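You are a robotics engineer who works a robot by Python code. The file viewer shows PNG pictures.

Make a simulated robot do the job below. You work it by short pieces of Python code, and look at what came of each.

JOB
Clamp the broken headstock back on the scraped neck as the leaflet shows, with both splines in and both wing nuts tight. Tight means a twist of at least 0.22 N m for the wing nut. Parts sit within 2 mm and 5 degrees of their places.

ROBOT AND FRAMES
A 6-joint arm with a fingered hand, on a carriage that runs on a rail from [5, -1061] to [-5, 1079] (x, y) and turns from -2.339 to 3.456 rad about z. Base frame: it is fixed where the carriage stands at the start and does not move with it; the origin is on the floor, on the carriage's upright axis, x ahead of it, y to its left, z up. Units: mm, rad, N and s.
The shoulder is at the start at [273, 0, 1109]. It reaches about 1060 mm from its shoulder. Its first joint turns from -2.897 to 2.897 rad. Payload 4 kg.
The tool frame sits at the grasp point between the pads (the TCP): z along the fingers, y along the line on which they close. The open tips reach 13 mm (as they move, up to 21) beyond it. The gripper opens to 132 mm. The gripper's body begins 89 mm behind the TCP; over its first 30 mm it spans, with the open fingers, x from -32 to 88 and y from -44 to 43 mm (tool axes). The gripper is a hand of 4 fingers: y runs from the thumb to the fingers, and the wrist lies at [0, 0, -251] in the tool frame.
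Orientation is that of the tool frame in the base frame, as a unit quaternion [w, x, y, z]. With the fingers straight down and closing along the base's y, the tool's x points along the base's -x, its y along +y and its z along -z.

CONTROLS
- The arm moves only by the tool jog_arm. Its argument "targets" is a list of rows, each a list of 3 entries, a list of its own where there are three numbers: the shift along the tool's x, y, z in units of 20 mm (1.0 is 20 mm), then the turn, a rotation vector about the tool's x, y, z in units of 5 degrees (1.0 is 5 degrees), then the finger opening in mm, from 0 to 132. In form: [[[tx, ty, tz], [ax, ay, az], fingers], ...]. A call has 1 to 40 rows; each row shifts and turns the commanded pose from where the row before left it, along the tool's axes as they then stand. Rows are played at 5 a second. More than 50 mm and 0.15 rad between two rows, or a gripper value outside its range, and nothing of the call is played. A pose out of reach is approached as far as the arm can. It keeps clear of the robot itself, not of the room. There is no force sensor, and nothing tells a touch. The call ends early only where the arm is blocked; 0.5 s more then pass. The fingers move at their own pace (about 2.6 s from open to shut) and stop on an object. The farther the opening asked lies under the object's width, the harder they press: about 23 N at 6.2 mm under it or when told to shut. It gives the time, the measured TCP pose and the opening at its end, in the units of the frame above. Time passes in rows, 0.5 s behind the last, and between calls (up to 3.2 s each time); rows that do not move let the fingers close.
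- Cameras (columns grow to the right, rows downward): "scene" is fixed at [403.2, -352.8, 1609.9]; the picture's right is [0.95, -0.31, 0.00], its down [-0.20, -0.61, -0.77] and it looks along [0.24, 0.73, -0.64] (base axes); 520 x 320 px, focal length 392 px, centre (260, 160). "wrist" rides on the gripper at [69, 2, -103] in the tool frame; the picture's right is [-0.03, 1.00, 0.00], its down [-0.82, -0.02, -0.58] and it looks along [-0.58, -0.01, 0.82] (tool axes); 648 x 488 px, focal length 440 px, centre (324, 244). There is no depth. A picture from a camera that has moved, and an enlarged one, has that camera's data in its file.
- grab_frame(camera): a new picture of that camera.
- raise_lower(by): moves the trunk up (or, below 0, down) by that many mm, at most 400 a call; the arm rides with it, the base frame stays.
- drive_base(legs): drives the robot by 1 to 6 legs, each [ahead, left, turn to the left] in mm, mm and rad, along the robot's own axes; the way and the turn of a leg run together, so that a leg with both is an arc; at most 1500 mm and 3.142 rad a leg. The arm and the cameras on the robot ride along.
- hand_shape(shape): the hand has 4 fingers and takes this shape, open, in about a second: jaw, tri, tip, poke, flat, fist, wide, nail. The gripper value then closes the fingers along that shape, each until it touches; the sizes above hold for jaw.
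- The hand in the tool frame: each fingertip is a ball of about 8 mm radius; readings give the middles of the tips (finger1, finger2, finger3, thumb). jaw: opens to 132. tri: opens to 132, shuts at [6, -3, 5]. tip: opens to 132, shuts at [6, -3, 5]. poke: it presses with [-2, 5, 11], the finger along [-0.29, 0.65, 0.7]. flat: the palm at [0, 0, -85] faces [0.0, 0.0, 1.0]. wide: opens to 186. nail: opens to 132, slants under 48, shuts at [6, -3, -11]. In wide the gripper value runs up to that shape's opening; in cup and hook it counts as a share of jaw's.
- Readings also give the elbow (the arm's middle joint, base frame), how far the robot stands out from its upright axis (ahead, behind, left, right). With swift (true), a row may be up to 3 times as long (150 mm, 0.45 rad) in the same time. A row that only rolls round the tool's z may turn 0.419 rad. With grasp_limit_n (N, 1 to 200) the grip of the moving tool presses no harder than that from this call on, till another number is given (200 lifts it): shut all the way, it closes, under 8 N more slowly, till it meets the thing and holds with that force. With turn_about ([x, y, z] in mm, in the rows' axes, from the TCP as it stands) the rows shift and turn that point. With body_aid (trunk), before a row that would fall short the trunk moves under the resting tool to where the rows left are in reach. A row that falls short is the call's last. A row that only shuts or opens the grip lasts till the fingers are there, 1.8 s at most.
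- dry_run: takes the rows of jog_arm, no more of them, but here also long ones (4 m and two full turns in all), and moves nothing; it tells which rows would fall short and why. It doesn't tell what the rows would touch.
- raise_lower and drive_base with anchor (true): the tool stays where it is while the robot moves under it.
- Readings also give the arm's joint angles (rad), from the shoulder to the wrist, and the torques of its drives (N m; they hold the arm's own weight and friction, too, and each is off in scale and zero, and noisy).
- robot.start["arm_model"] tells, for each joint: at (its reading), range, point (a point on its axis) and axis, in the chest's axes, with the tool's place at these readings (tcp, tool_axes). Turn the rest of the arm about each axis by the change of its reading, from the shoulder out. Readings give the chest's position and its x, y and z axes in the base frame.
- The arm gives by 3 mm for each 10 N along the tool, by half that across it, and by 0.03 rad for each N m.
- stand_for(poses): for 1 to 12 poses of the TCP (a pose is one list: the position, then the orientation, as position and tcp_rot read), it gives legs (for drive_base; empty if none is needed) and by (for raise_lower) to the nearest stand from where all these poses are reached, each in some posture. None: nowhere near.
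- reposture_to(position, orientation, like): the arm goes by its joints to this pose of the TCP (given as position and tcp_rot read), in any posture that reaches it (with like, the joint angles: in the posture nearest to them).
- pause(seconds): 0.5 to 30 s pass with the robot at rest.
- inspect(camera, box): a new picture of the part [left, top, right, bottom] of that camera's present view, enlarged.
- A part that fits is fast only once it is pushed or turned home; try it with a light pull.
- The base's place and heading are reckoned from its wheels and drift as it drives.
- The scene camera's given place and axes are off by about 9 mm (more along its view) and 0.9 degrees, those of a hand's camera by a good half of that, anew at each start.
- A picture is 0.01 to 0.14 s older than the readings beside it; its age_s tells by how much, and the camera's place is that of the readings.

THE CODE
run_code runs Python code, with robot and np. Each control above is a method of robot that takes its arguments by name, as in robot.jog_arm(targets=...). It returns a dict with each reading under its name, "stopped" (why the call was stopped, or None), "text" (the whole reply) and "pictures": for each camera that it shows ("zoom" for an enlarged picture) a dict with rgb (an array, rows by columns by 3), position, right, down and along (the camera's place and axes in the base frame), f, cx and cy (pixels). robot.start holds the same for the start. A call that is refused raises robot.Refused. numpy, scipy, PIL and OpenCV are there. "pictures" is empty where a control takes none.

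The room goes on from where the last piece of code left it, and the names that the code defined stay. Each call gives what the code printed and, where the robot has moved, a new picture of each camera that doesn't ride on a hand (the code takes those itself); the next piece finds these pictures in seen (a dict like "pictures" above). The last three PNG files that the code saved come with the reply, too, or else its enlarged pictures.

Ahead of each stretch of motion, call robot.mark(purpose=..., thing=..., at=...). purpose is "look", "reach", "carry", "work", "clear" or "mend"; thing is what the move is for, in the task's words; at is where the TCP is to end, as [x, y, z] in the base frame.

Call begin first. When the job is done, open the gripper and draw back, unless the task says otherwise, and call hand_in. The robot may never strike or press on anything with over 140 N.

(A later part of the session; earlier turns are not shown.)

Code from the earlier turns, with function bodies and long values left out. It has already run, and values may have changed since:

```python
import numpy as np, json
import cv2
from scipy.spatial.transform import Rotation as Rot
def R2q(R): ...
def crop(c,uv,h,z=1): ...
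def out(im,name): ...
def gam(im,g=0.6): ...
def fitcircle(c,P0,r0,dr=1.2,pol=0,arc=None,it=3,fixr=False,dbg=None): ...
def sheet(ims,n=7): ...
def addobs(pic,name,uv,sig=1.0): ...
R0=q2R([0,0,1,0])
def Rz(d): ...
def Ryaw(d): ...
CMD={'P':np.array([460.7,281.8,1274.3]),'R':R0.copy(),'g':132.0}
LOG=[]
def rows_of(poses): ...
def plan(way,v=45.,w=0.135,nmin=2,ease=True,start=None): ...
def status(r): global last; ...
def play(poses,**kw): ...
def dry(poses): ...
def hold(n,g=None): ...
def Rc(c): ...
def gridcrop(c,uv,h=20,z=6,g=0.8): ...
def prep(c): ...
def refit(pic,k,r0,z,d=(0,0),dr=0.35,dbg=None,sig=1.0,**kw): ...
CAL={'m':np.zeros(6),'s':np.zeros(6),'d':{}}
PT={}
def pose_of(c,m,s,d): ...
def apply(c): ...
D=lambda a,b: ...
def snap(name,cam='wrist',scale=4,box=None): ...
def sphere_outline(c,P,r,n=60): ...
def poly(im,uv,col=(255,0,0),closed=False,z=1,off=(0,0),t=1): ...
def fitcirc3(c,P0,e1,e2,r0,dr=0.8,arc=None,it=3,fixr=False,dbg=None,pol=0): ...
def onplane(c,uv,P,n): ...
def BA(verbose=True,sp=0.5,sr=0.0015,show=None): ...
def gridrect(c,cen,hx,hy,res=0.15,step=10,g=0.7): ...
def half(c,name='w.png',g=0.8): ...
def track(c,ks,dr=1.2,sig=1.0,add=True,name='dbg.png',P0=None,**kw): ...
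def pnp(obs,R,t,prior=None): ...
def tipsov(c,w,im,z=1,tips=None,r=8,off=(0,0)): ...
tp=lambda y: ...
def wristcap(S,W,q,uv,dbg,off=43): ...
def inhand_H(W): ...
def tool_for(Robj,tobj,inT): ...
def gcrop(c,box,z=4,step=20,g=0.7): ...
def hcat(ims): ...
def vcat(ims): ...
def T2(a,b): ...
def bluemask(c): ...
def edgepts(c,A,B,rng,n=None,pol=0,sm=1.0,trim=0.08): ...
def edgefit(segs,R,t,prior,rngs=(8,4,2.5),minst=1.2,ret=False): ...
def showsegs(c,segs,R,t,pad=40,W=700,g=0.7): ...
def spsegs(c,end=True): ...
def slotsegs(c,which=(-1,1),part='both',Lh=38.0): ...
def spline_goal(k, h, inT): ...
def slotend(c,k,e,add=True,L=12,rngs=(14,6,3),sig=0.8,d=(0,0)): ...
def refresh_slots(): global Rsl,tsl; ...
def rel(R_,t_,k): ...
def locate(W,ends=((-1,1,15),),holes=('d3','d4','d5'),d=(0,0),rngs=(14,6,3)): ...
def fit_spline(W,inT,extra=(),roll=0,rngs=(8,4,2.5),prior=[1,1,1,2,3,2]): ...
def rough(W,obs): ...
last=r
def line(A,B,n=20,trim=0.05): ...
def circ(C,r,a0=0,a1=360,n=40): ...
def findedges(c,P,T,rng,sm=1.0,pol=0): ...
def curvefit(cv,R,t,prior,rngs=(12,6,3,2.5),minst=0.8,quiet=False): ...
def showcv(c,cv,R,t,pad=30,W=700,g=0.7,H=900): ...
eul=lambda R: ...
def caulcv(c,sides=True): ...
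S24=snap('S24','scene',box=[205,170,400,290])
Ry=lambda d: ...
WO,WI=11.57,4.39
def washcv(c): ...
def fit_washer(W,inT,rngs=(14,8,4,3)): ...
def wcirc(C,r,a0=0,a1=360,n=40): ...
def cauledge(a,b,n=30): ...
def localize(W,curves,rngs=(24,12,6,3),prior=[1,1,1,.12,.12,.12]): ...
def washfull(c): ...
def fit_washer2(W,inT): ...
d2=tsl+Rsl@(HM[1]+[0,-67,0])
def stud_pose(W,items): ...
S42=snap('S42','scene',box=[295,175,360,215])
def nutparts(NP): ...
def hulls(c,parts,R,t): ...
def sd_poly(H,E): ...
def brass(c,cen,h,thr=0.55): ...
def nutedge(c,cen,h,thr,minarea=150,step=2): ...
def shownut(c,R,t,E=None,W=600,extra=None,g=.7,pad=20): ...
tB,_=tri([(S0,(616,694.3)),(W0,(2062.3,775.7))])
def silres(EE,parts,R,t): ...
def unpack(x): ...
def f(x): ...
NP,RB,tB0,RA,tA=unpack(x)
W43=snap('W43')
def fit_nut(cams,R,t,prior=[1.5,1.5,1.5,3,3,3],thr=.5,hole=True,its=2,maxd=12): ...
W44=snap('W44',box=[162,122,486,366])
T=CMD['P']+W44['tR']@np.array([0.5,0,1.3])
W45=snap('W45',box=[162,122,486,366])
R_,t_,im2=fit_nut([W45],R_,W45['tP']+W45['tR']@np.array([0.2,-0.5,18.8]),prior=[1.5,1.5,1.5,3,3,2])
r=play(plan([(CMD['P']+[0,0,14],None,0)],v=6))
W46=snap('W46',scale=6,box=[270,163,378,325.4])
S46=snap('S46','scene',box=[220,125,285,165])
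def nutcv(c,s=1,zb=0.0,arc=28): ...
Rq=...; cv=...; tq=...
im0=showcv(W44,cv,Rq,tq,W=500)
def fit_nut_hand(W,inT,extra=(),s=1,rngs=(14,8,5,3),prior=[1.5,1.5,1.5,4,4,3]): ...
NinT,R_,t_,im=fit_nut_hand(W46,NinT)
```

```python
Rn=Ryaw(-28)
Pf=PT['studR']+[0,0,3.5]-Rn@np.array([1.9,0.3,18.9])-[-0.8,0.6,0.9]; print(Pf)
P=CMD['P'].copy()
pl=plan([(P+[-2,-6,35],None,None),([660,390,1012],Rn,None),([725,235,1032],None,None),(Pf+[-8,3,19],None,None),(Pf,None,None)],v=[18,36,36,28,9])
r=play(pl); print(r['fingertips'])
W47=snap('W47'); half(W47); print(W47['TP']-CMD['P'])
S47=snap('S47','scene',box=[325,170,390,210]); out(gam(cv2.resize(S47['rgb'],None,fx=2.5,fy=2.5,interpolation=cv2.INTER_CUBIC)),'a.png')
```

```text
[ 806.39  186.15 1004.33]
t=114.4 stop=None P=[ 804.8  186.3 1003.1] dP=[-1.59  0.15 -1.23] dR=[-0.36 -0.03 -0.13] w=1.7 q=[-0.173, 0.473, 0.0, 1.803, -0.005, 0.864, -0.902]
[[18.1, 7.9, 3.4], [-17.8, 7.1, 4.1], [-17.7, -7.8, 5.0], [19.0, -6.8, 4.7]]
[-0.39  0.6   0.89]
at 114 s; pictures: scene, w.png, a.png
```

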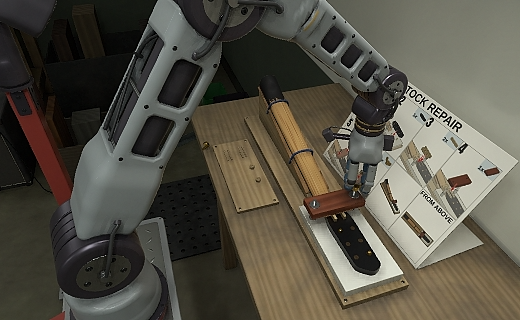

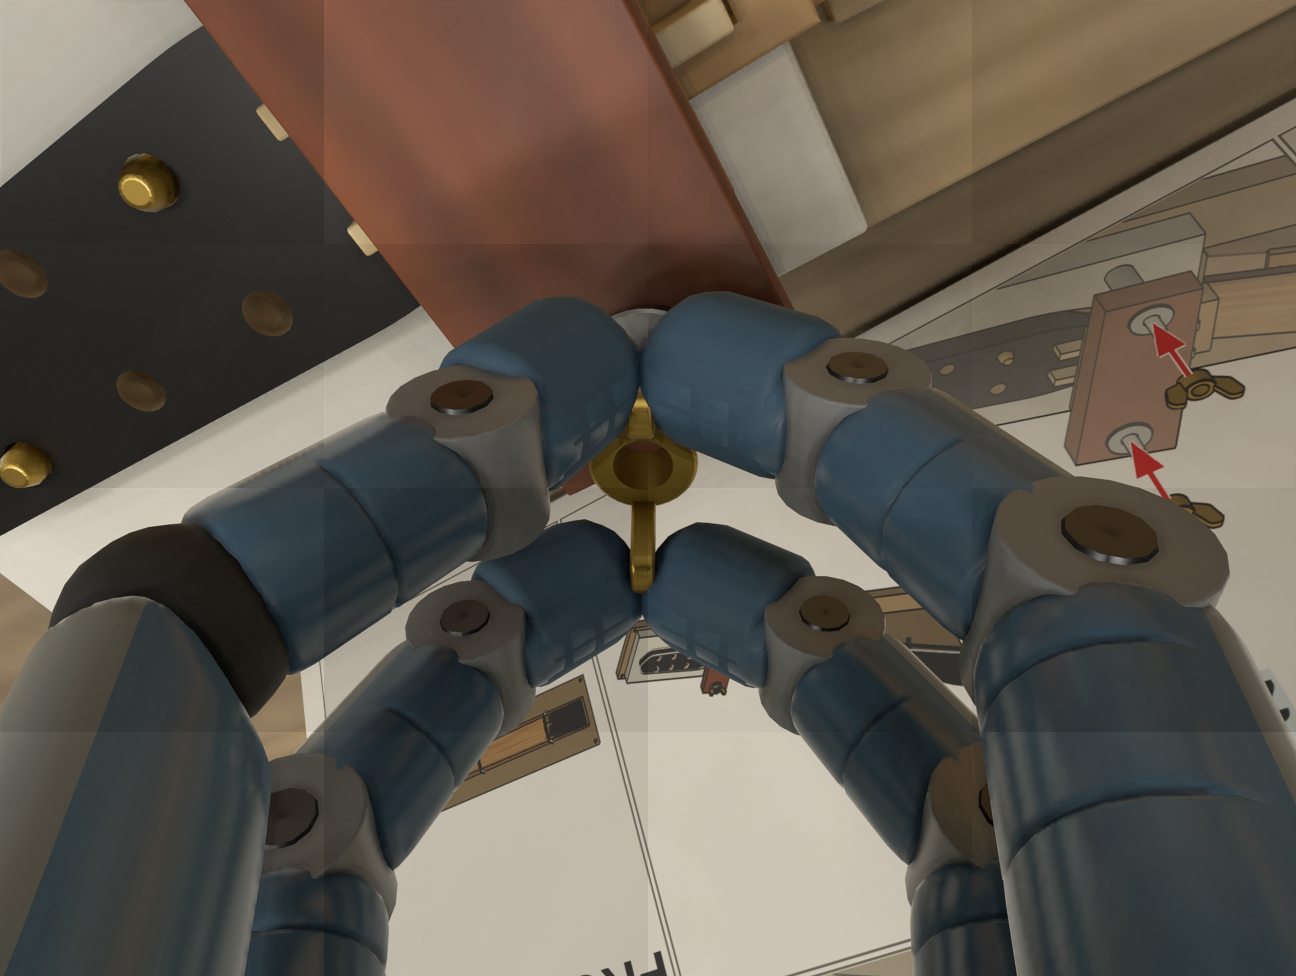

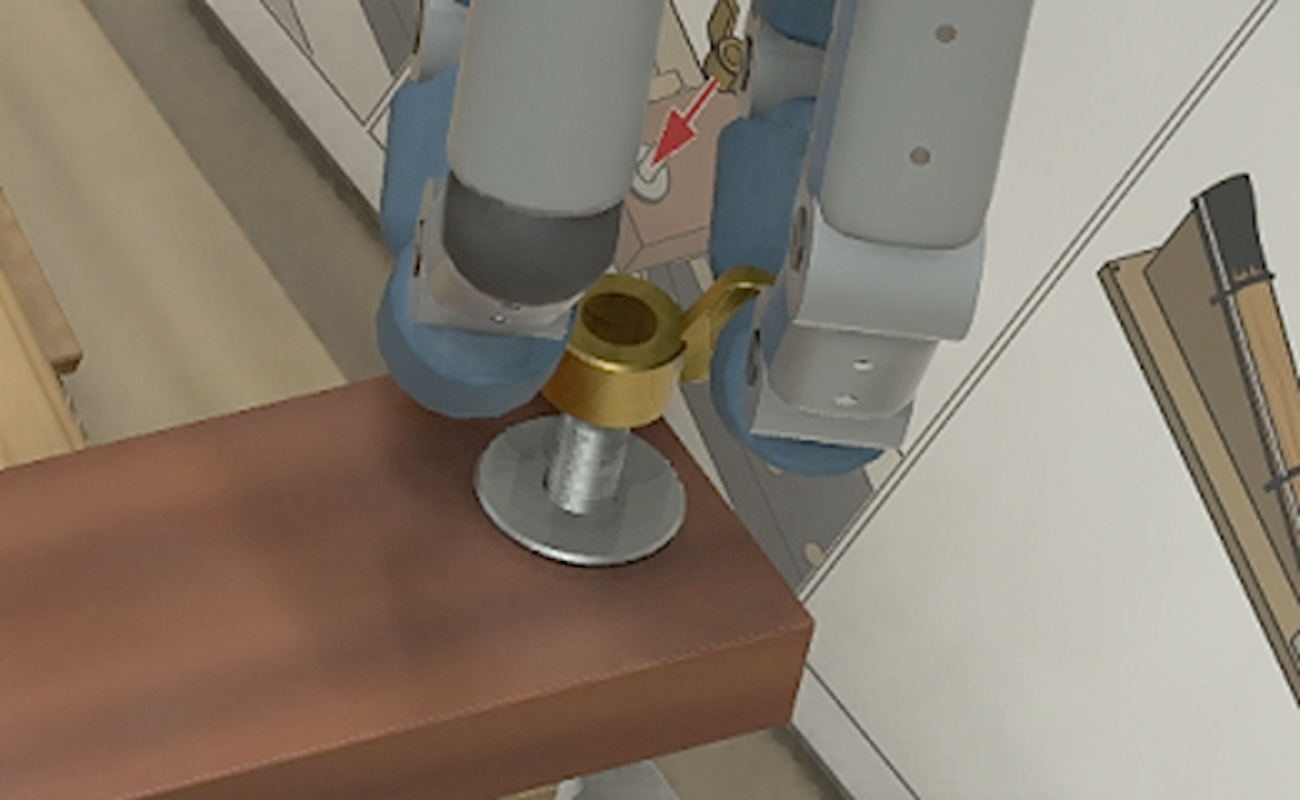

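```python
dd2,_,_=fitcircle(S24,d2,5,dr=.8); dd3,_,_=fitcircle(S24,PT['d3'],5,dr=.8); print(dd2-d2,dd3-PT['d3']); d2=dd2
stud_pose(W47,[(d2,(267,313)),(PT['d4'],(141,391)),(PT['pin1'],(135.5,189.5))])
im=localize(W47,[wcirc(d2,5),wcirc(PT['d4'],5),wcirc(PT['d3'],5),wcirc(PT['pin1'],2.3,n=20)],rngs=(8,5,3),prior=[.7,.7,.7,.1,.1,.1])
def scene_nutcv(S,R,t):
    v=R.T@(S['position']-t); a=np.degrees(np.arctan2(v[1],v[0]))
    return [(S,circ((0,0,NP['H']),NP['r'])),(S,circ((0,0,0.2),7.6,a-50,a+75,25))]
Rq=W47['tR']@NinT[0]; tq=W47['tP']+W47['tR']@NinT[1]
T1,R_,t_,im1=fit_nut_hand(W47,NinT)
ex_=scene_nutcv(S47,R_,t_)
NinT,R_,t_,im1=fit_nut_hand(W47,T1,extra=ex_,rngs=(10,6,4,3)); print('offset',t_-PT['studR'])
out(hcat([im1,showcv(S47,ex_,R_,t_,W=600,pad=15)]),'a.png')
```

```text
[-0.25  0.22  0.  ] [-0.26  0.14  0.  ]
curves [(40, -0.2, 0.3), (40, -0.2, 0.3), (30, -0.5, 0.5), (20, 0.0, 0.9)] shift [ 0.63 -0.62 -0.41] [ 0.01  0.11 -0.18]
true-cmd [-1.52  1.11  0.62] [-0.14 -0.14  0.26]
curves [(58, -0.3, 0.3), (20, 0.1, 0.2), (15, 1.0, 1.0), (15, 1.1, 1.3), (12, 0.3, 0.3), (12, -0.2, 0.2)] shift [ 0.52 -0.06 -0.74] [ 0.64  0.25 -0.17]
axis [-0.   -0.03  1.  ] yaw -28.3 at [803.44 188.3  986.05] in tool [ 1.81  0.28 18.9 ] [-0.01 -0.03 -1.  ] [-1.   -0.01  0.01]
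curves [(58, -0.1, 0.3), (20, -0.1, 0.3), (15, 1.2, 1.2), (15, 0.4, 1.6), (12, 0.4, 0.4), (12, -0.3, 0.3), (38, 0.2, 0.7), (25, -0.0, 0.8)] shift [ 0.36 -0.01 -0.51] [ 0.   -0.03 -0.04]
axis [-0.01 -0.03  1.  ] yaw -28.4 at [803.75 188.14 985.54] in tool [ 1.46  0.28 19.41] [-0.01 -0.03 -1.  ] [-1.   -0.01  0.01]
offset [-0.3   0.24  2.71]
at 114 s; pictures: a.png
```

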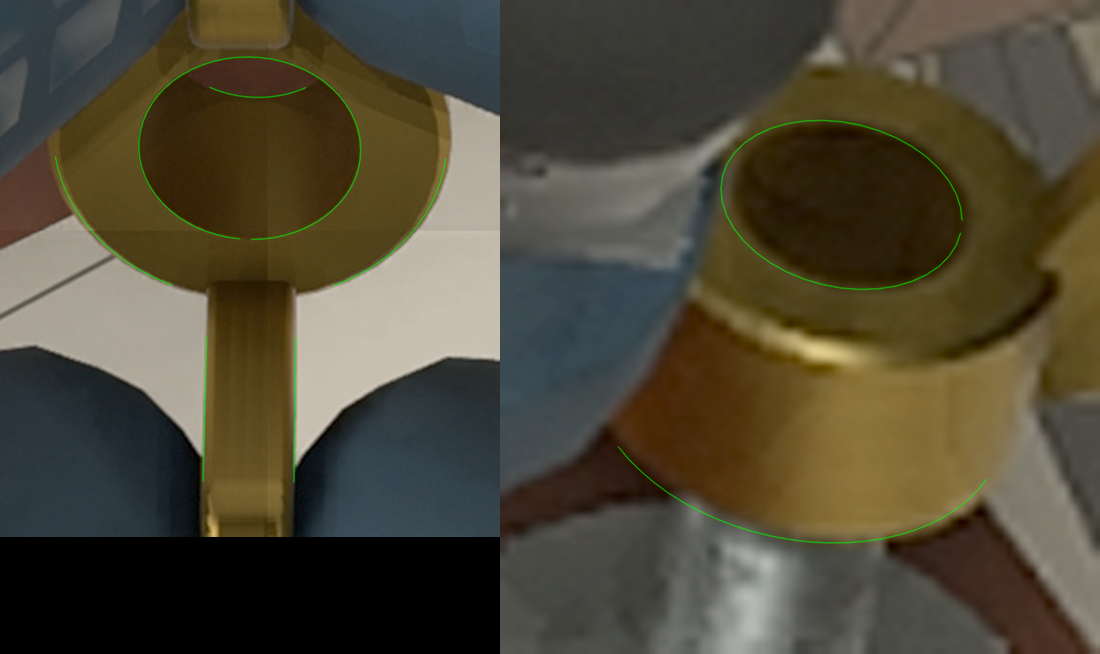

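```python
def rot_about(Rw_,pt_tool,P=None,R=None):
    P=CMD['P'] if P is None else P; R=CMD['R'] if R is None else R
    Rn=Rw_@R; return P+R@pt_tool-Rn@pt_tool,Rn
ax=R_[:,2]; corr=Rot.from_rotvec(np.cross(ax,[0,0,1.])*0.7).as_matrix()
P1,Rn=rot_about(corr,NinT[1]); P1=P1+[0.3,-0.25,0]
r=play([(P1+[0,0,-z],Rn,0) for z in (0.8,2.2,3.8,5.2)]); print(r['fingertips'],r['joint torques'])
def look_nut(n,stud='studR',wrist=True,box=None):
    global NinT
    S=snap('S%d'%n,'scene',box=box or ([325,170,390,210] if stud=='studR' else [285,175,350,215]))
    W=snap('W%d'%n,box=[162,122,486,366]); print('read-cmd',W['TP']-CMD['P'])
    return W,S
W48,S48=look_nut(48)
T1,R_,t_,im1=fit_nut_hand(W48,NinT)
ex_=scene_nutcv(S48,R_,t_); Rq,tq=curvefit(ex_,np.eye(3)@Rz(-28),np.r_[PT['studR'][:2],t_[2]],[.15,.15,3,1,1,.01],rngs=(12,6,4)); print('nut bottom - stud top',tq-PT['studR'])
out(hcat([im1,showcv(S48,ex_,Rq,tq,W=900,pad=50)]),'a.png')
```

```text
t=115.4 stop=None P=[804.6 186.8 998.4] dP=[-2.16  0.55 -0.74] dR=[ 0.   -0.07 -0.02] w=1.7 q=[-0.18, 0.483, 0.0, 1.801, -0.021, 0.862, -0.887]
[[18.1, 7.9, 3.4], [-17.8, 7.1, 4.1], [-17.7, -7.8, 5.0], [19.0, -6.8, 4.7]] [-0.61, -22.13, -0.45, -7.23, -0.08, -0.01, 0.06]
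read-cmd [-2.11  0.6   1.81]
curves [(56, -0.5, 0.7), (20, -0.4, 0.5), (15, 0.8, 0.8), (15, 0.8, 0.8), (12, -0.2, 0.5), (12, 0.1, 0.2)] shift [-2.56  0.08  2.81] [ 0.01  3.41 -0.02]
axis [ 0.05 -0.04  1.  ] yaw -28.7 at [801.21 188.73 984.37] in tool [ 3.99  0.32 16.56] [-0.07 -0.03 -1.  ] [-1.   -0.01  0.07]
curves [(36, -0.1, 0.3), (21, -0.2, 0.2)] shift [ 0.07 -0.01 -3.05] [-0.02  0.63 -0.  ]
nut bottom - stud top [ 0.06 -0.05 -1.51]
at 115 s; pictures: scene, a.png
```

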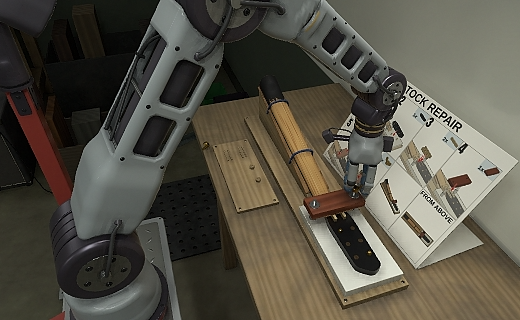

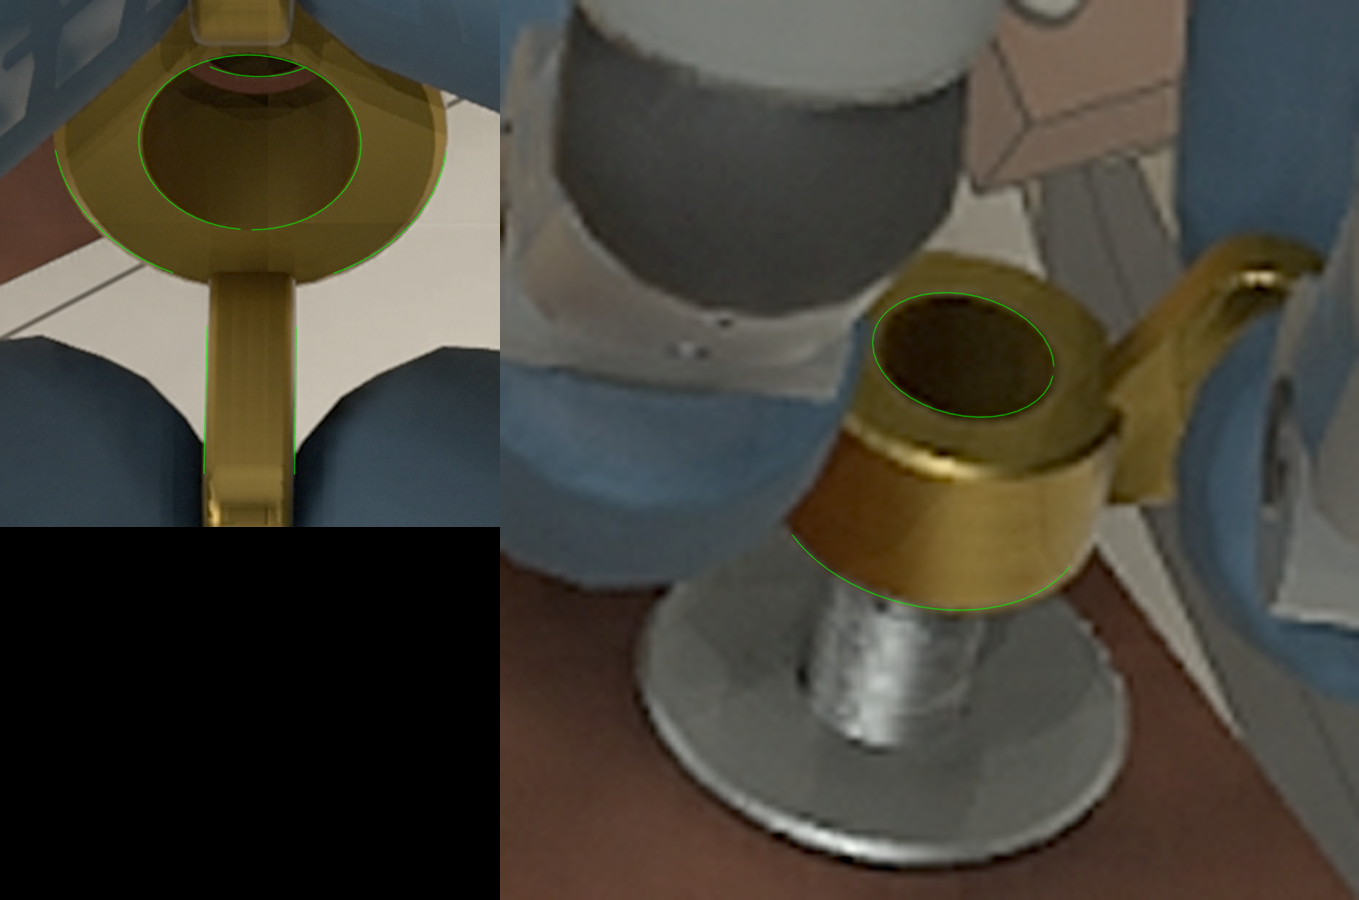

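```python
def hole_in_tool(W,inT):
    P0=W['tP']+W['tR']@(inT[1]+inT[0]@np.array([0,0,NP['H']])); Rr=W['tR']@inT[0]
    P,r_=fitcirc3(W,P0,Rr[:,0],Rr[:,1],NP['r'],dr=0.8); return W['tR'].T@(P-W['tP']),r_
for W in (W46,W47,W48): print(hole_in_tool(W,NinT))
for l in LOG[-3:]: print(l[3]['joint torques'])
```

```text
(array([1.45, 0.15, 9.14]), np.float64(4.391614494580621))
(array([ 1.39, -0.  ,  9.15]), np.float64(4.371529517503067))
(array([ 1.38, -0.  ,  9.15]), np.float64(4.368178426228812))
[-0.39, -24.53, -0.3, -6.46, 0.02, 0.01, 0.03]
[-0.17, -22.37, -0.43, -7.17, 0.0, -0.03, 0.06]
[-0.61, -22.13, -0.45, -7.23, -0.08, -0.01, 0.06]
at 115 s; pictures: none, as the robot has not moved
```

```python
P1=CMD['P'].copy()
r=play([(P1+[0,0,-z],CMD['R'],0) for z in (1.5,3)]); print(r['fingertips'],r['joint torques'])
W49,S49=look_nut(49)
print(hole_in_tool(W49,NinT))
def nut_height(S,stud,z0,yaw=0,arc=(-50,75),holeonly=False):
    t=np.r_[PT[stud][:2],PT[stud][2]+z0]; v=S['position']-t; a=np.degrees(np.arctan2(v[1],v[0]))
    cv=[(S,circ((0,0,0.2),7.6,a+arc[0],a+arc[1],25))]+([] if holeonly is None else [(S,circ((0,0,NP['H']),NP['r']))])
    Rq,tq=curvefit(cv,np.eye(3),t,[.1,.1,3,.5,.5,.01],rngs=(12,6,4),quiet=True); print('nut bottom - stud top',tq-PT[stud])
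    return tq[2]-PT[stud][2],showcv(S,cv,Rq,tq,W=700,pad=60)
z,im=nut_height(S49,'studR',-3)
out(hcat([gam(W49['rgb'])[200:800,400:900],im]),'a.png')
```

```text
t=116.3 stop=None P=[803.4 186.7 996.6] dP=[-3.36  0.45  0.46] dR=[ 0.   -0.07 -0.02] w=1.7 q=[-0.18, 0.487, 0.0, 1.805, -0.021, 0.857, -0.887]
[[18.1, 7.9, 3.4], [-17.8, 7.1, 4.1], [-17.7, -7.8, 5.0], [19.0, -6.8, 4.7]] [-0.22, -21.79, -0.88, -7.68, -0.03, -0.03, 0.06]
read-cmd [-1.55 -0.03  0.94]
(array([ 1.38, -0.  ,  9.15]), np.float64(4.365424596713707))
nut bottom - stud top [ 0.13 -0.1  -4.66]
at 116 s; pictures: scene, a.png
```

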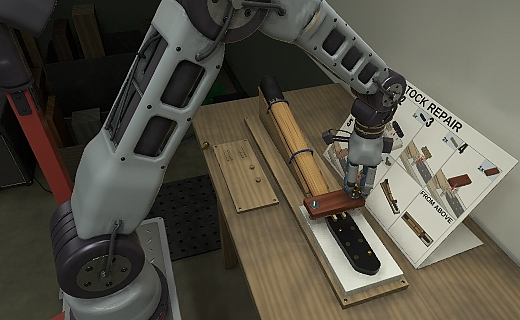

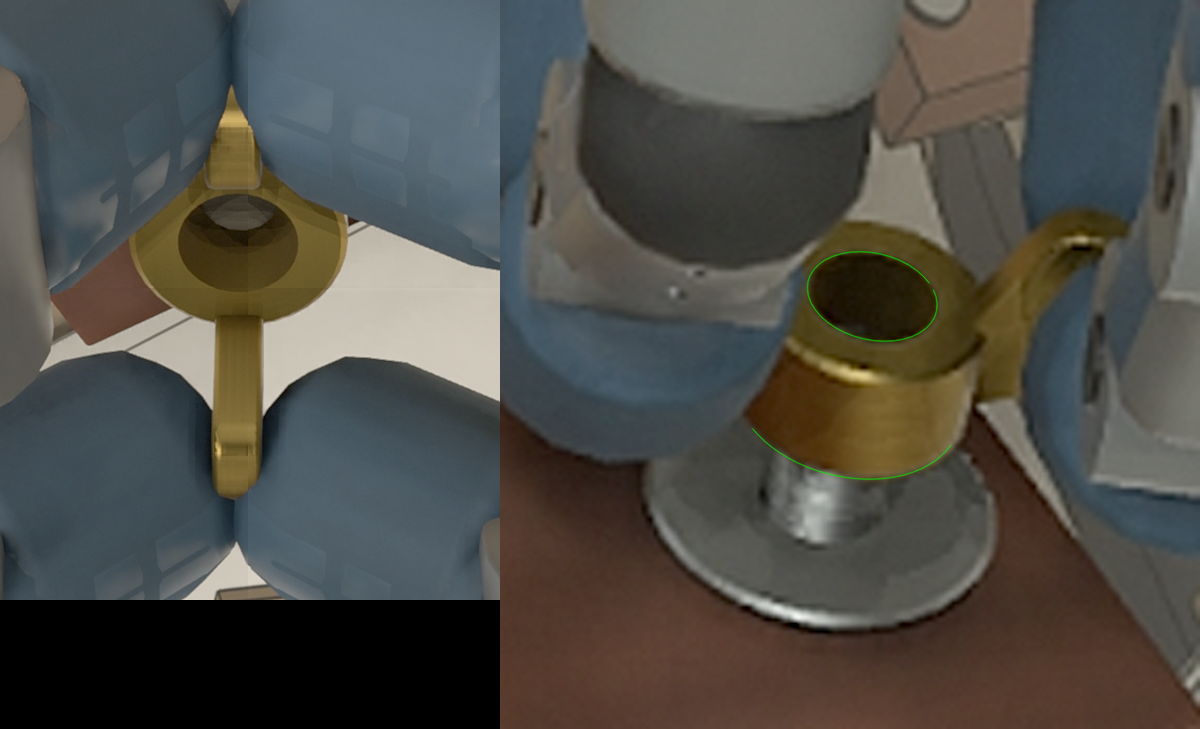

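```python
P1=CMD['P'].copy()
r=play([(P1+[0,0,-z],CMD['R'],0) for z in (1.5,3,4.5)]); print(r['fingertips'],r['joint torques'])
W50,S50=look_nut(50)
print(hole_in_tool(W50,NinT))
z,im=nut_height(S50,'studR',-8)
out(hcat([gam(W50['rgb'])[200:800,400:900],im]),'a.png')
```

```text
t=117.4 stop=None P=[805.5 186.9 991.3] dP=[-1.26  0.65 -0.34] dR=[ 0.   -0.07 -0.02] w=1.9 q=[-0.178, 0.494, 0.0, 1.81, -0.021, 0.845, -0.888]
[[18.8, 7.9, 4.9], [-17.5, 6.2, 2.9], [-17.7, -7.8, 5.0], [19.6, -6.8, 3.7]] [0.9, -22.63, -0.48, -7.27, -0.73, -0.16, 0.07]
read-cmd [-1.55 -0.13  0.51]
(array([1.68, 0.03, 9.14]), np.float64(4.379342176128242))
nut bottom - stud top [ -0.     0.   -10.04]
at 117 s; pictures: scene, a.png
```

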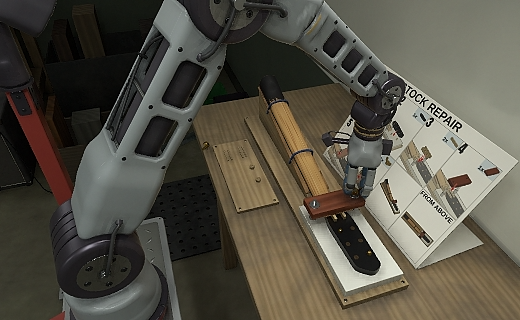

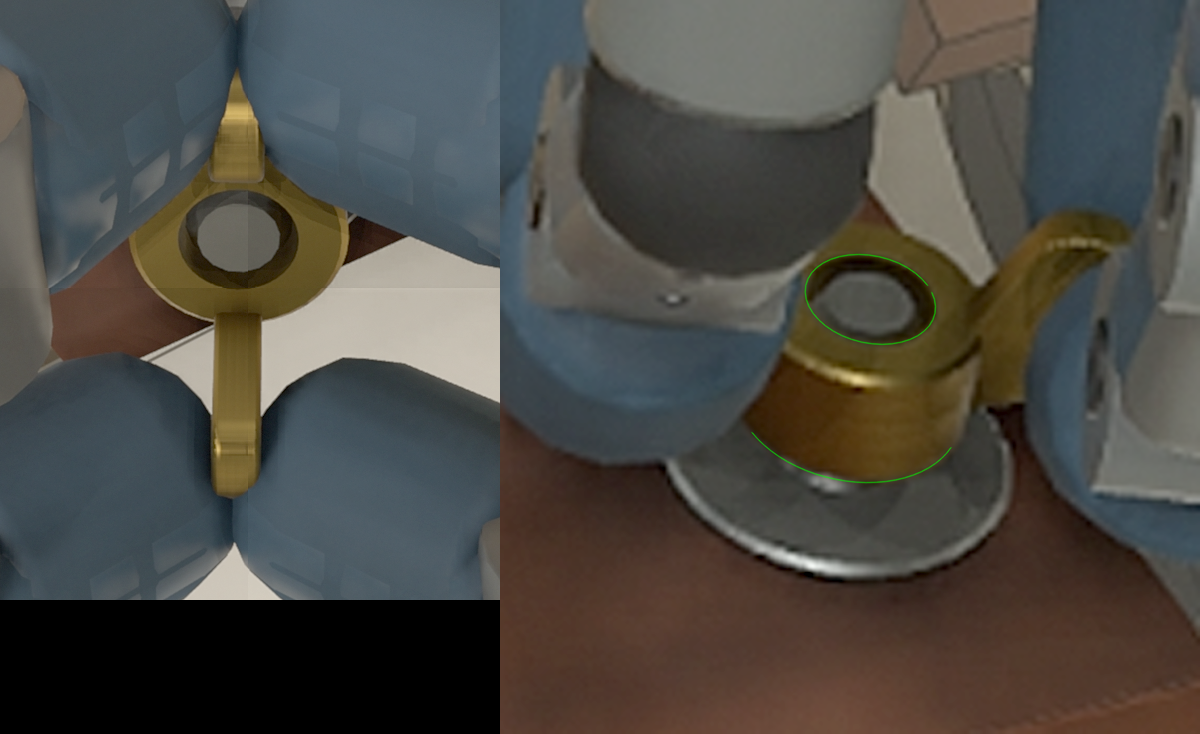

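```python
AXT=np.array([1.6,0.05,0])
robot.mark(purpose='work',thing='wing nut',at=(CMD['P']+[0,0,-0.7]).tolist())
def turn_rows(deg,axt,pitch=1.25,step=8.3,g=0,P=None,R=None):
    n=int(np.ceil(abs(deg)/step)); P=CMD['P'].copy() if P is None else P; R=CMD['R'].copy() if R is None else R; o=[]
    for i in range(1,n+1):
        a=deg*i/n; p,r_=rot_about(Rz(-a),axt,P,R); o.append((p+[0,0,-pitch*a/360],r_,g))
    return o
print(eul(CMD['R']@R0.T))
# bring the tool upright during the stroke
pl=turn_rows(216,AXT+[0,0,12])
dry(pl)
r=play(pl); print(r['fingertips'],r['joint torques'])
W51,S51=look_nut(51)
print(hole_in_tool(W51,NinT))
z,im=nut_height(S51,'studR',-10.8,holeonly=None)
out(hcat([gam(W51['rgb'])[200:800,400:900],im]),'a.png')
```

```text
[ -1.01  -0.3  -28.  ]
27 every row is in reach
fingertips at the last pose, as now bent (base frame): [[805.0, 168.0, 986.0], [790.0, 201.0, 988.0], [802.0, 207.0, 987.0], [818.0, 173.0, 988.0]]
t=123.2 stop=None P=[802.1 188.4 991.6] dP=[-2.41  0.26  0.71] dR=[ 0.18 -0.18 -0.17] w=1.4 q=[-0.171, 0.48, 0.0, 1.836, 0.014, 0.808, 2.852]
[[17.6, 6.4, 5.3], [-17.8, 6.3, 2.6], [-17.7, -7.8, 5.0], [18.9, -6.7, 4.9]] [1.82, -23.81, -0.46, -8.62, -1.0, -0.28, -0.03]
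read-cmd [-1.87 -1.27  1.67]
(array([ 1.82, -0.28,  9.15]), np.float64(4.385418504315252))
nut bottom - stud top [  0.04  -0.03 -12.3 ]
at 123 s; pictures: scene, a.png
```

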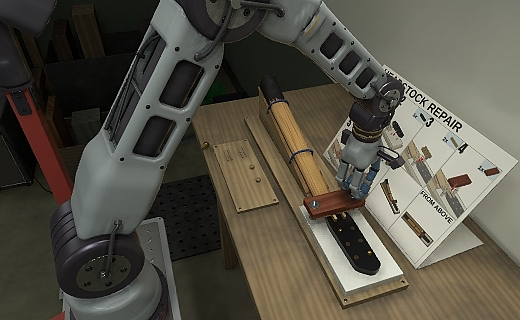

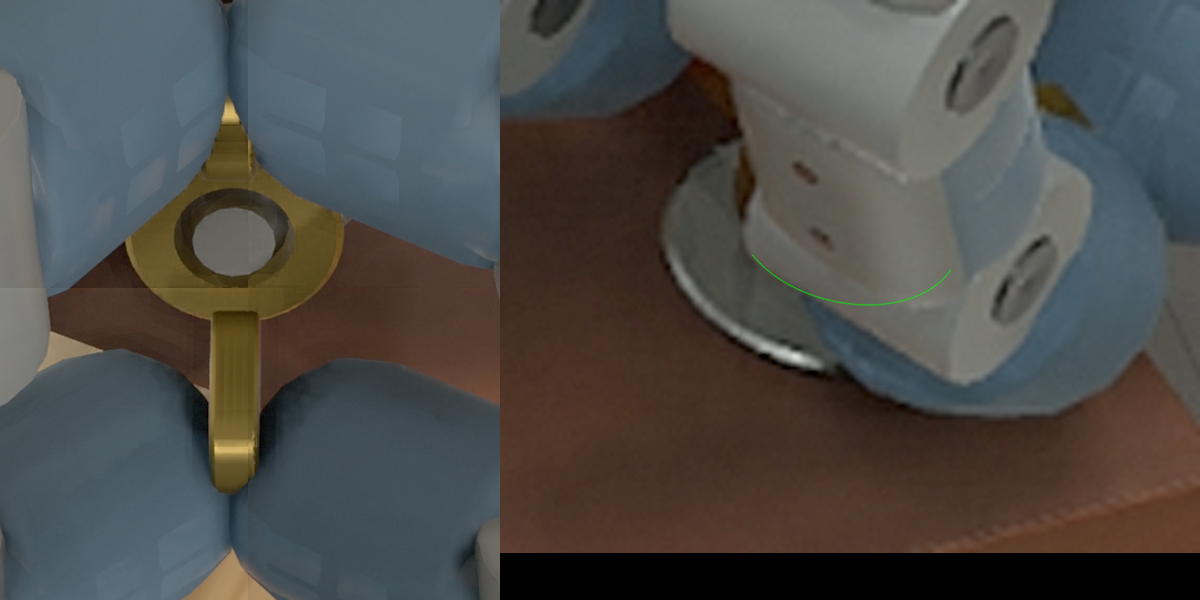

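```python
print(last.get("joints allow a turn about the tool's z of"))
def roll_rows(y0,y1,g,P,step=22.0):
    n=int(np.ceil(abs(y1-y0)/step))+1; k=np.arange(n); wt=np.minimum(1,np.minimum((k+1)/2,(n-k)/2)); u=np.cumsum(wt)/wt.sum()
    return [(P.copy(),Ryaw(y0+(y1-y0)*s),g) for s in u]
PR=np.r_[PT['studR'][:2]+[1.2,-0.6],990.2]
pl=[(CMD['P'].copy(),CMD['R'].copy(),32),((CMD['P']+PR)/2,Ryaw(-244),32),(PR,Ryaw(-244),32),(PR,Ryaw(-244),32)]+roll_rows(-244,83,32,PR)
dry(pl)
r=play(pl); print(r['joint torques'],r.get("joints allow a turn about the tool's z of"))
W52,S52=look_nut(52)
Ps,r_,_=fitcircle(W52,PT['studR'],2.95,dr=1.5); print('stud in tool',W52['tR'].T@(Ps-W52['tP']),r_)
out(gam(W52['rgb']),'w.png'); out(gam(cv2.resize(S52['rgb'],None,fx=2.5,fy=2.5,interpolation=cv2.INTER_CUBIC)),'a.png')
```

```text
[0.175, -5.76]
20 every row is in reach
fingertips at the last pose, as now bent (base frame): [[795.0, 170.0, 986.0], [801.0, 205.0, 988.0], [814.0, 204.0, 986.0], [809.0, 167.0, 986.0]]
t=128.9 stop=None P=[804.3 186.9 991.9] dP=[-0.95 -0.4   1.7 ] dR=[ 0.08 -0.09  0.19] w=32.4 q=[-0.173, 0.489, 0.0, 1.815, 0.002, 0.836, -2.85]
[-0.57, -21.51, -0.23, -7.33, -0.13, -0.08, 0.07] [5.76, -0.175]
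read-cmd [-0.43 -0.22  1.75]
stud in tool [-0.04  0.37  9.12] 2.977998385826475
at 129 s; pictures: scene, w.png, a.png
```

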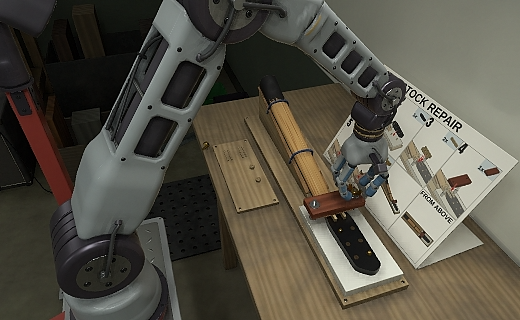

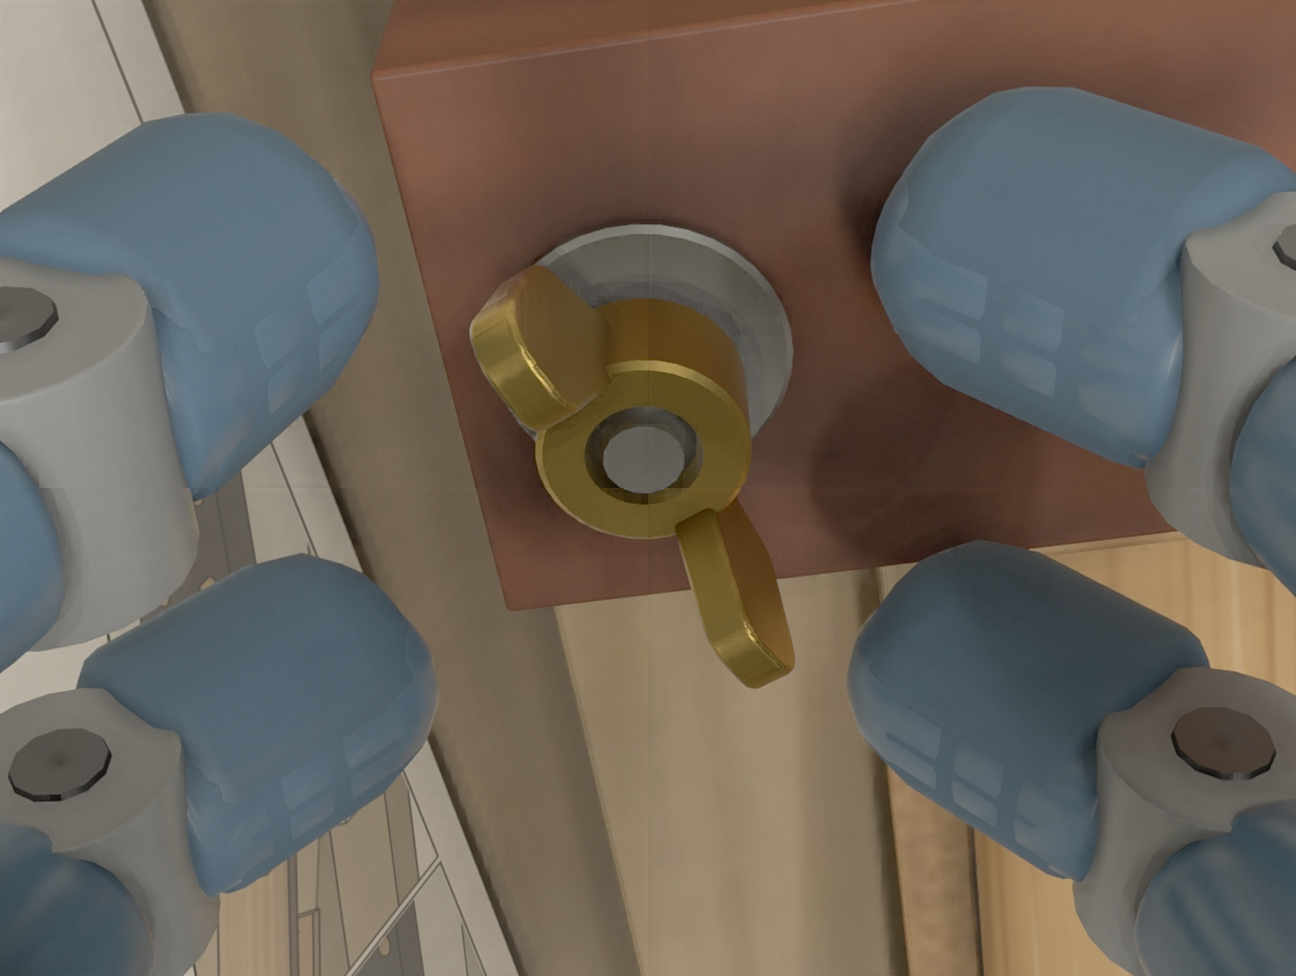

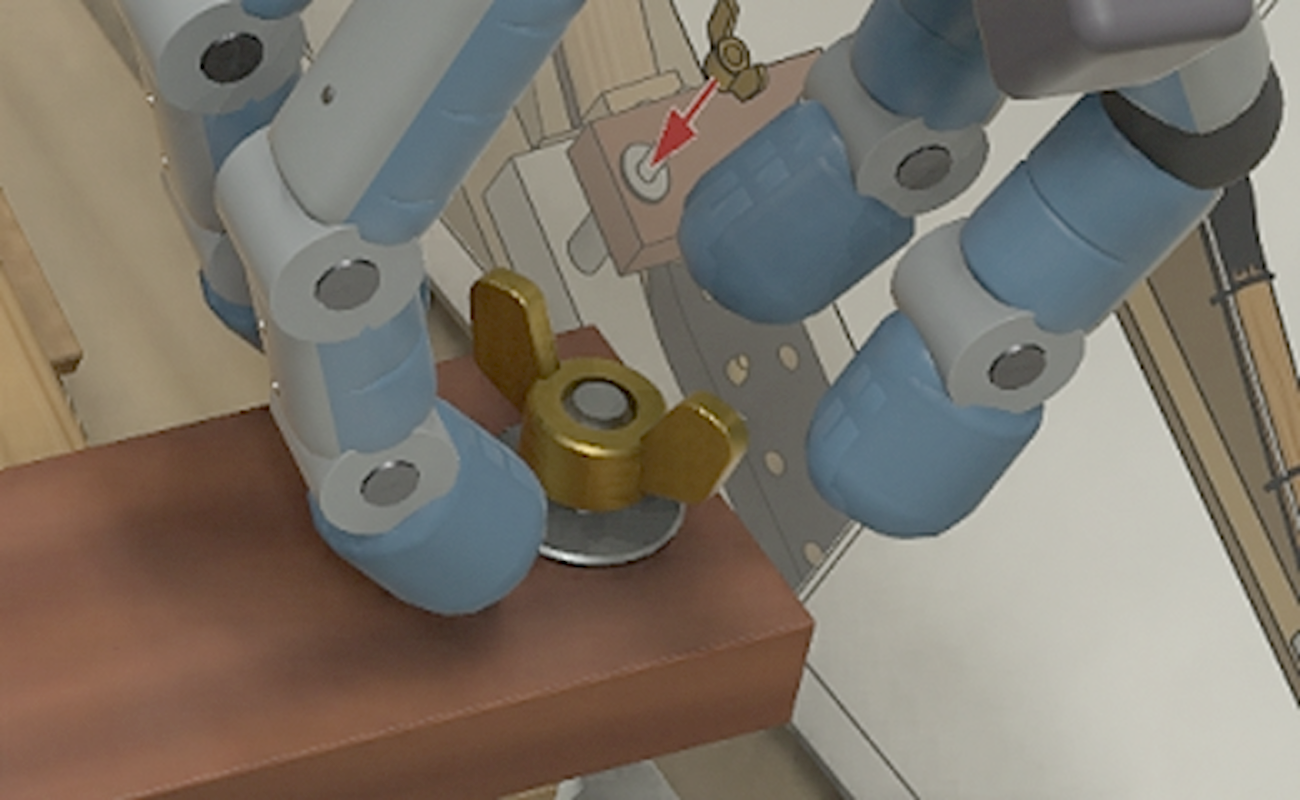

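```python
def snap_to_stud(W,stud,dr=1.5):
    Ps,r_,_=fitcircle(W,PT[stud],2.95,dr=dr); Ps,r_,_=fitcircle(W,Ps,2.95,dr=.3)
    d=CAL['d'].get(W['name'],np.zeros(6)).copy(); d[:3]+=PT[stud]-Ps; CAL['d'][W['name']]=d; apply(W); return r_
snap_to_stud(W52,'studR')
C=PT['studR'].copy()
cv=[(W52,circ((0,0,0),WO,-150,-20,30)),(S42,circ((0,0,0),WO,-190,-30,40)),(S52,circ((0,0,0),WO,-140,-50,20))]
Rq,tw=curvefit(cv,np.eye(3),C+[0,0,-13.6],[.5,.5,1,.2,.2,.01],rngs=(3,2.5)); print('washer top',tw-C)
cv2_=[(W52,circ((0,0,NP['H']),NP['r'])),(S52,circ((0,0,NP['H']),NP['r'])),(S52,circ((0,0,0.2),7.6,-150,-90,15)),(W52,circ((0,0,0.2),7.6,-120,-50,15))]
Rq2,tn=curvefit(cv2_,np.eye(3),C+[0,0,-10.8],[.05,.05,1,.1,.1,.01],rngs=(4,3)); print('nut bottom',tn-C,'gap',tn[2]-tw[2])
out(hcat([showcv(W52,cv,Rq,tw,W=500),showcv(S42,cv,Rq,tw,W=500,pad=15),showcv(W52,cv2_,Rq2,tn,W=350),showcv(S52,cv2_,Rq2,tn,W=350,pad=15)]),'a.png')
```

```text
curves [(28, -0.2, 0.3), (26, 0.3, 0.5), (19, 0.0, 0.0)] shift [ 0.09  0.51 -0.7 ] [0.03 0.02 0.  ]
washer top [  0.09   0.51 -14.3 ]
curves [(40, -0.2, 0.2), (40, -0.2, 0.2), (14, -0.5, 0.5), (11, 0.2, 0.2)] shift [-0.   -0.    0.06] [-0.04  0.    0.  ]
nut bottom [ -0.    -0.   -10.74] gap 3.553874364603189
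at 129 s; pictures: a.png
```

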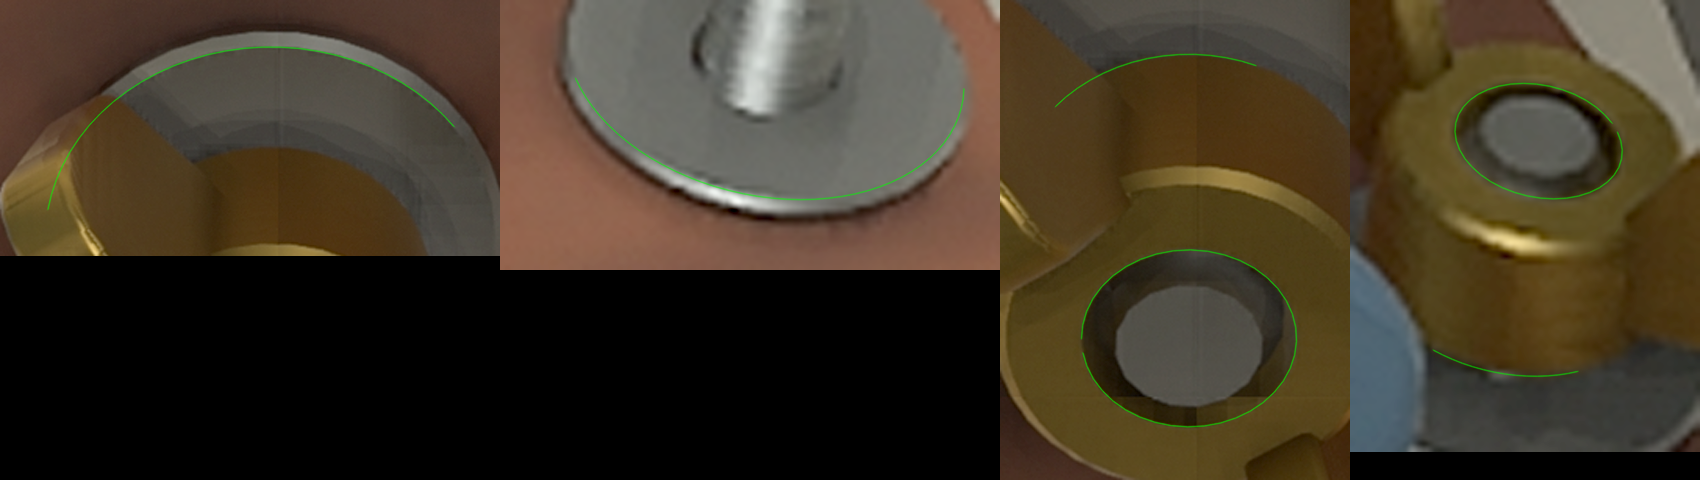

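```python
PR=PR+[-0.3,0.05,-1.8]
def stroke(P,y0,y1,lim=12,step=17):
    pl=[(P.copy(),Ryaw(y0),0)]*3+roll_rows(y0,y1,0,P,step=step)
    return play(pl,grasp_limit_n=lim)
r=stroke(PR,83,-250); print(r['fingertips'],r['joint torques'])
W53=snap('W53',box=[162,122,486,366]); out(gam(W53['rgb'])[150:850,300:1000],'w.png')
```

```text
t=134.3 stop=None P=[804.4 186.9 989.1] dP=[-0.55 -0.45  0.7 ] dR=[ 0.    0.   -0.21] w=0.0 q=[-0.173, 0.492, 0.0, 1.819, 0.002, 0.833, 2.969]
[[17.7, 3.6, 5.3], [-17.2, 7.5, 4.9], [-17.9, -4.1, 5.0], [18.4, -6.6, 5.4]] [-0.64, -22.38, -0.17, -7.4, -0.01, -0.02, 0.06]
at 134 s; pictures: scene, w.png
```

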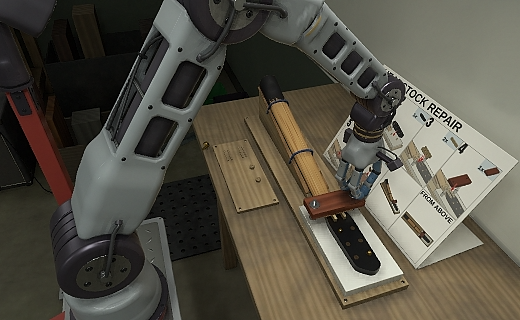

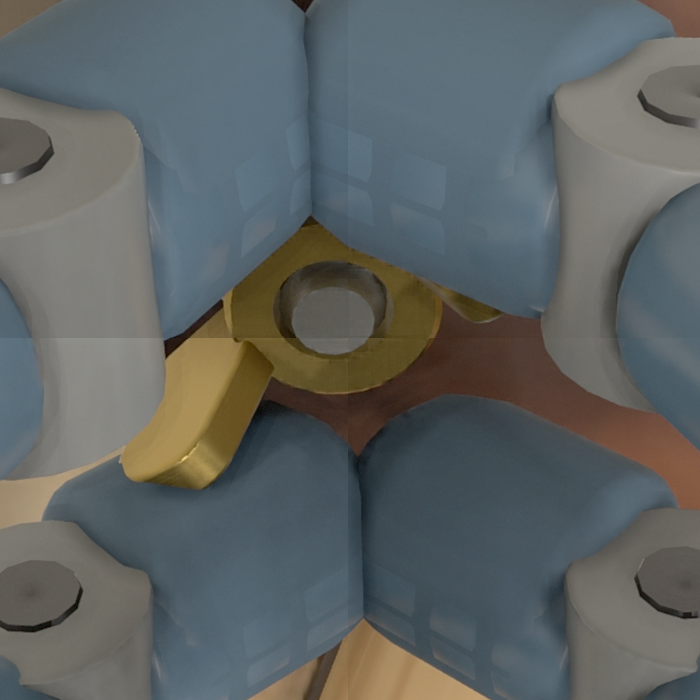

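```python
def sink(W,stud='studR',z0=-11.5):
    r_=snap_to_stud(W,stud); C=PT[stud]
    v=W['position']-C; a=np.degrees(np.arctan2(v[1],v[0]))
    cv=[(W,circ((0,0,NP['H']),NP['r'],a-100,a+100,50))]
    Rq,tn=curvefit(cv,np.eye(3),C+[0,0,z0],[.02,.02,2,.05,.05,.01],rngs=(6,4,3),quiet=True,minst=.4)
    print(W['name'],'nut bottom',round(tn[2]-C[2],2),'stud in tool',W['tR'].T@(C-W['tP']),round(r_,2))
    return tn[2]-C[2],showcv(W,cv+[(W,circ(C-tn,2.95))],Rq,tn,W=350)
ims=[sink(W,z0=z)[1] for W,z in ((W50,-10),(W51,-10.7),(W52,-10.7),(W53,-12))]
out(hcat(ims),'a.png')
```

```text
W50 nut bottom -9.94 stud in tool [1.78 0.04 9.31] 2.99
W51 nut bottom -10.76 stud in tool [ 1.14 -0.32  9.73] 3.01
W52 nut bottom -10.7 stud in tool [-0.04  0.37  9.12] 2.98
W53 nut bottom -11.58 stud in tool [-0.09 -0.4   7.81] 3.0
at 134 s; pictures: a.png
```

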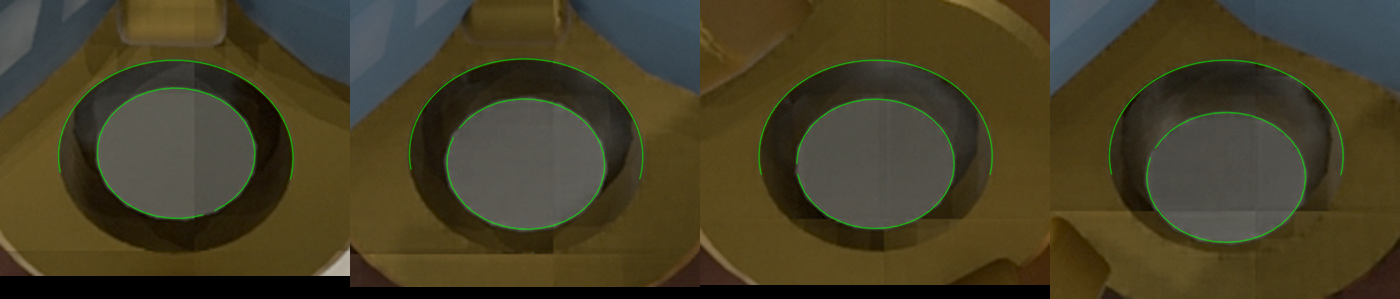

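```python
HUB=np.array([18.0,0,0])
def roll_about(deg,pt,g,step=17,pre=0,post=0,**kw):
    """clockwise (from above) by deg about the tool point pt"""
    n=int(np.ceil(abs(deg)/step))+1; k=np.arange(n); wt=np.minimum(1,np.minimum((k+1)/2,(n-k)/2)); da=deg*wt/wt.sum()
    rows=[[[0,0,0],[0,0,0],g]]*pre+[[[0,0,0],[0,0,float(a/5)],g] for a in da]+[[[0,0,0],[0,0,0],g]]*post
    r=robot.jog_arm(targets=rows,turn_about=[float(x) for x in pt],**kw)
    Rn=CMD['R']@Rot.from_euler('z',deg,degrees=True).as_matrix(); CMD['P']=CMD['P']+CMD['R']@pt-Rn@pt; CMD['R']=Rn; CMD['g']=g
    status(r); print(r['fingertips'],r['joint torques'])
    if r['stopped']: print(r['text'])
    return r
AX=PR.copy()     # commanded point that lies on the stud's axis
zc=PR[2]-(7.81+11.58-14.0)-0.3
Ph=np.r_[AX[:2],zc]-Ryaw(85)@HUB
pl=[(PR,CMD['R'].copy(),34)]*4+roll_rows(-250,85,34,PR)+[(PR+(Ph-PR)*s,Ryaw(85),g) for s,g in ((.3,34),(.75,32),(1,28))]
r=play(pl)
W54=snap('W54',box=[162,122,486,366]); z,im=sink(W54,z0=-11.6); out(gam(W54['rgb']),'w.png')
```

```text
t=140.2 stop=None P=[805.8 205.3 983.9] dP=[-0.72  0.01  1.19] dR=[ 0.16 -0.01 -0.11] w=27.1 q=[-0.206, 0.51, 0.0, 1.806, 0.002, 0.824, -2.848]
W54 nut bottom -11.74 stud in tool [17.49 -0.15  2.94] 3.03
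at 140 s; pictures: scene, w.png
```

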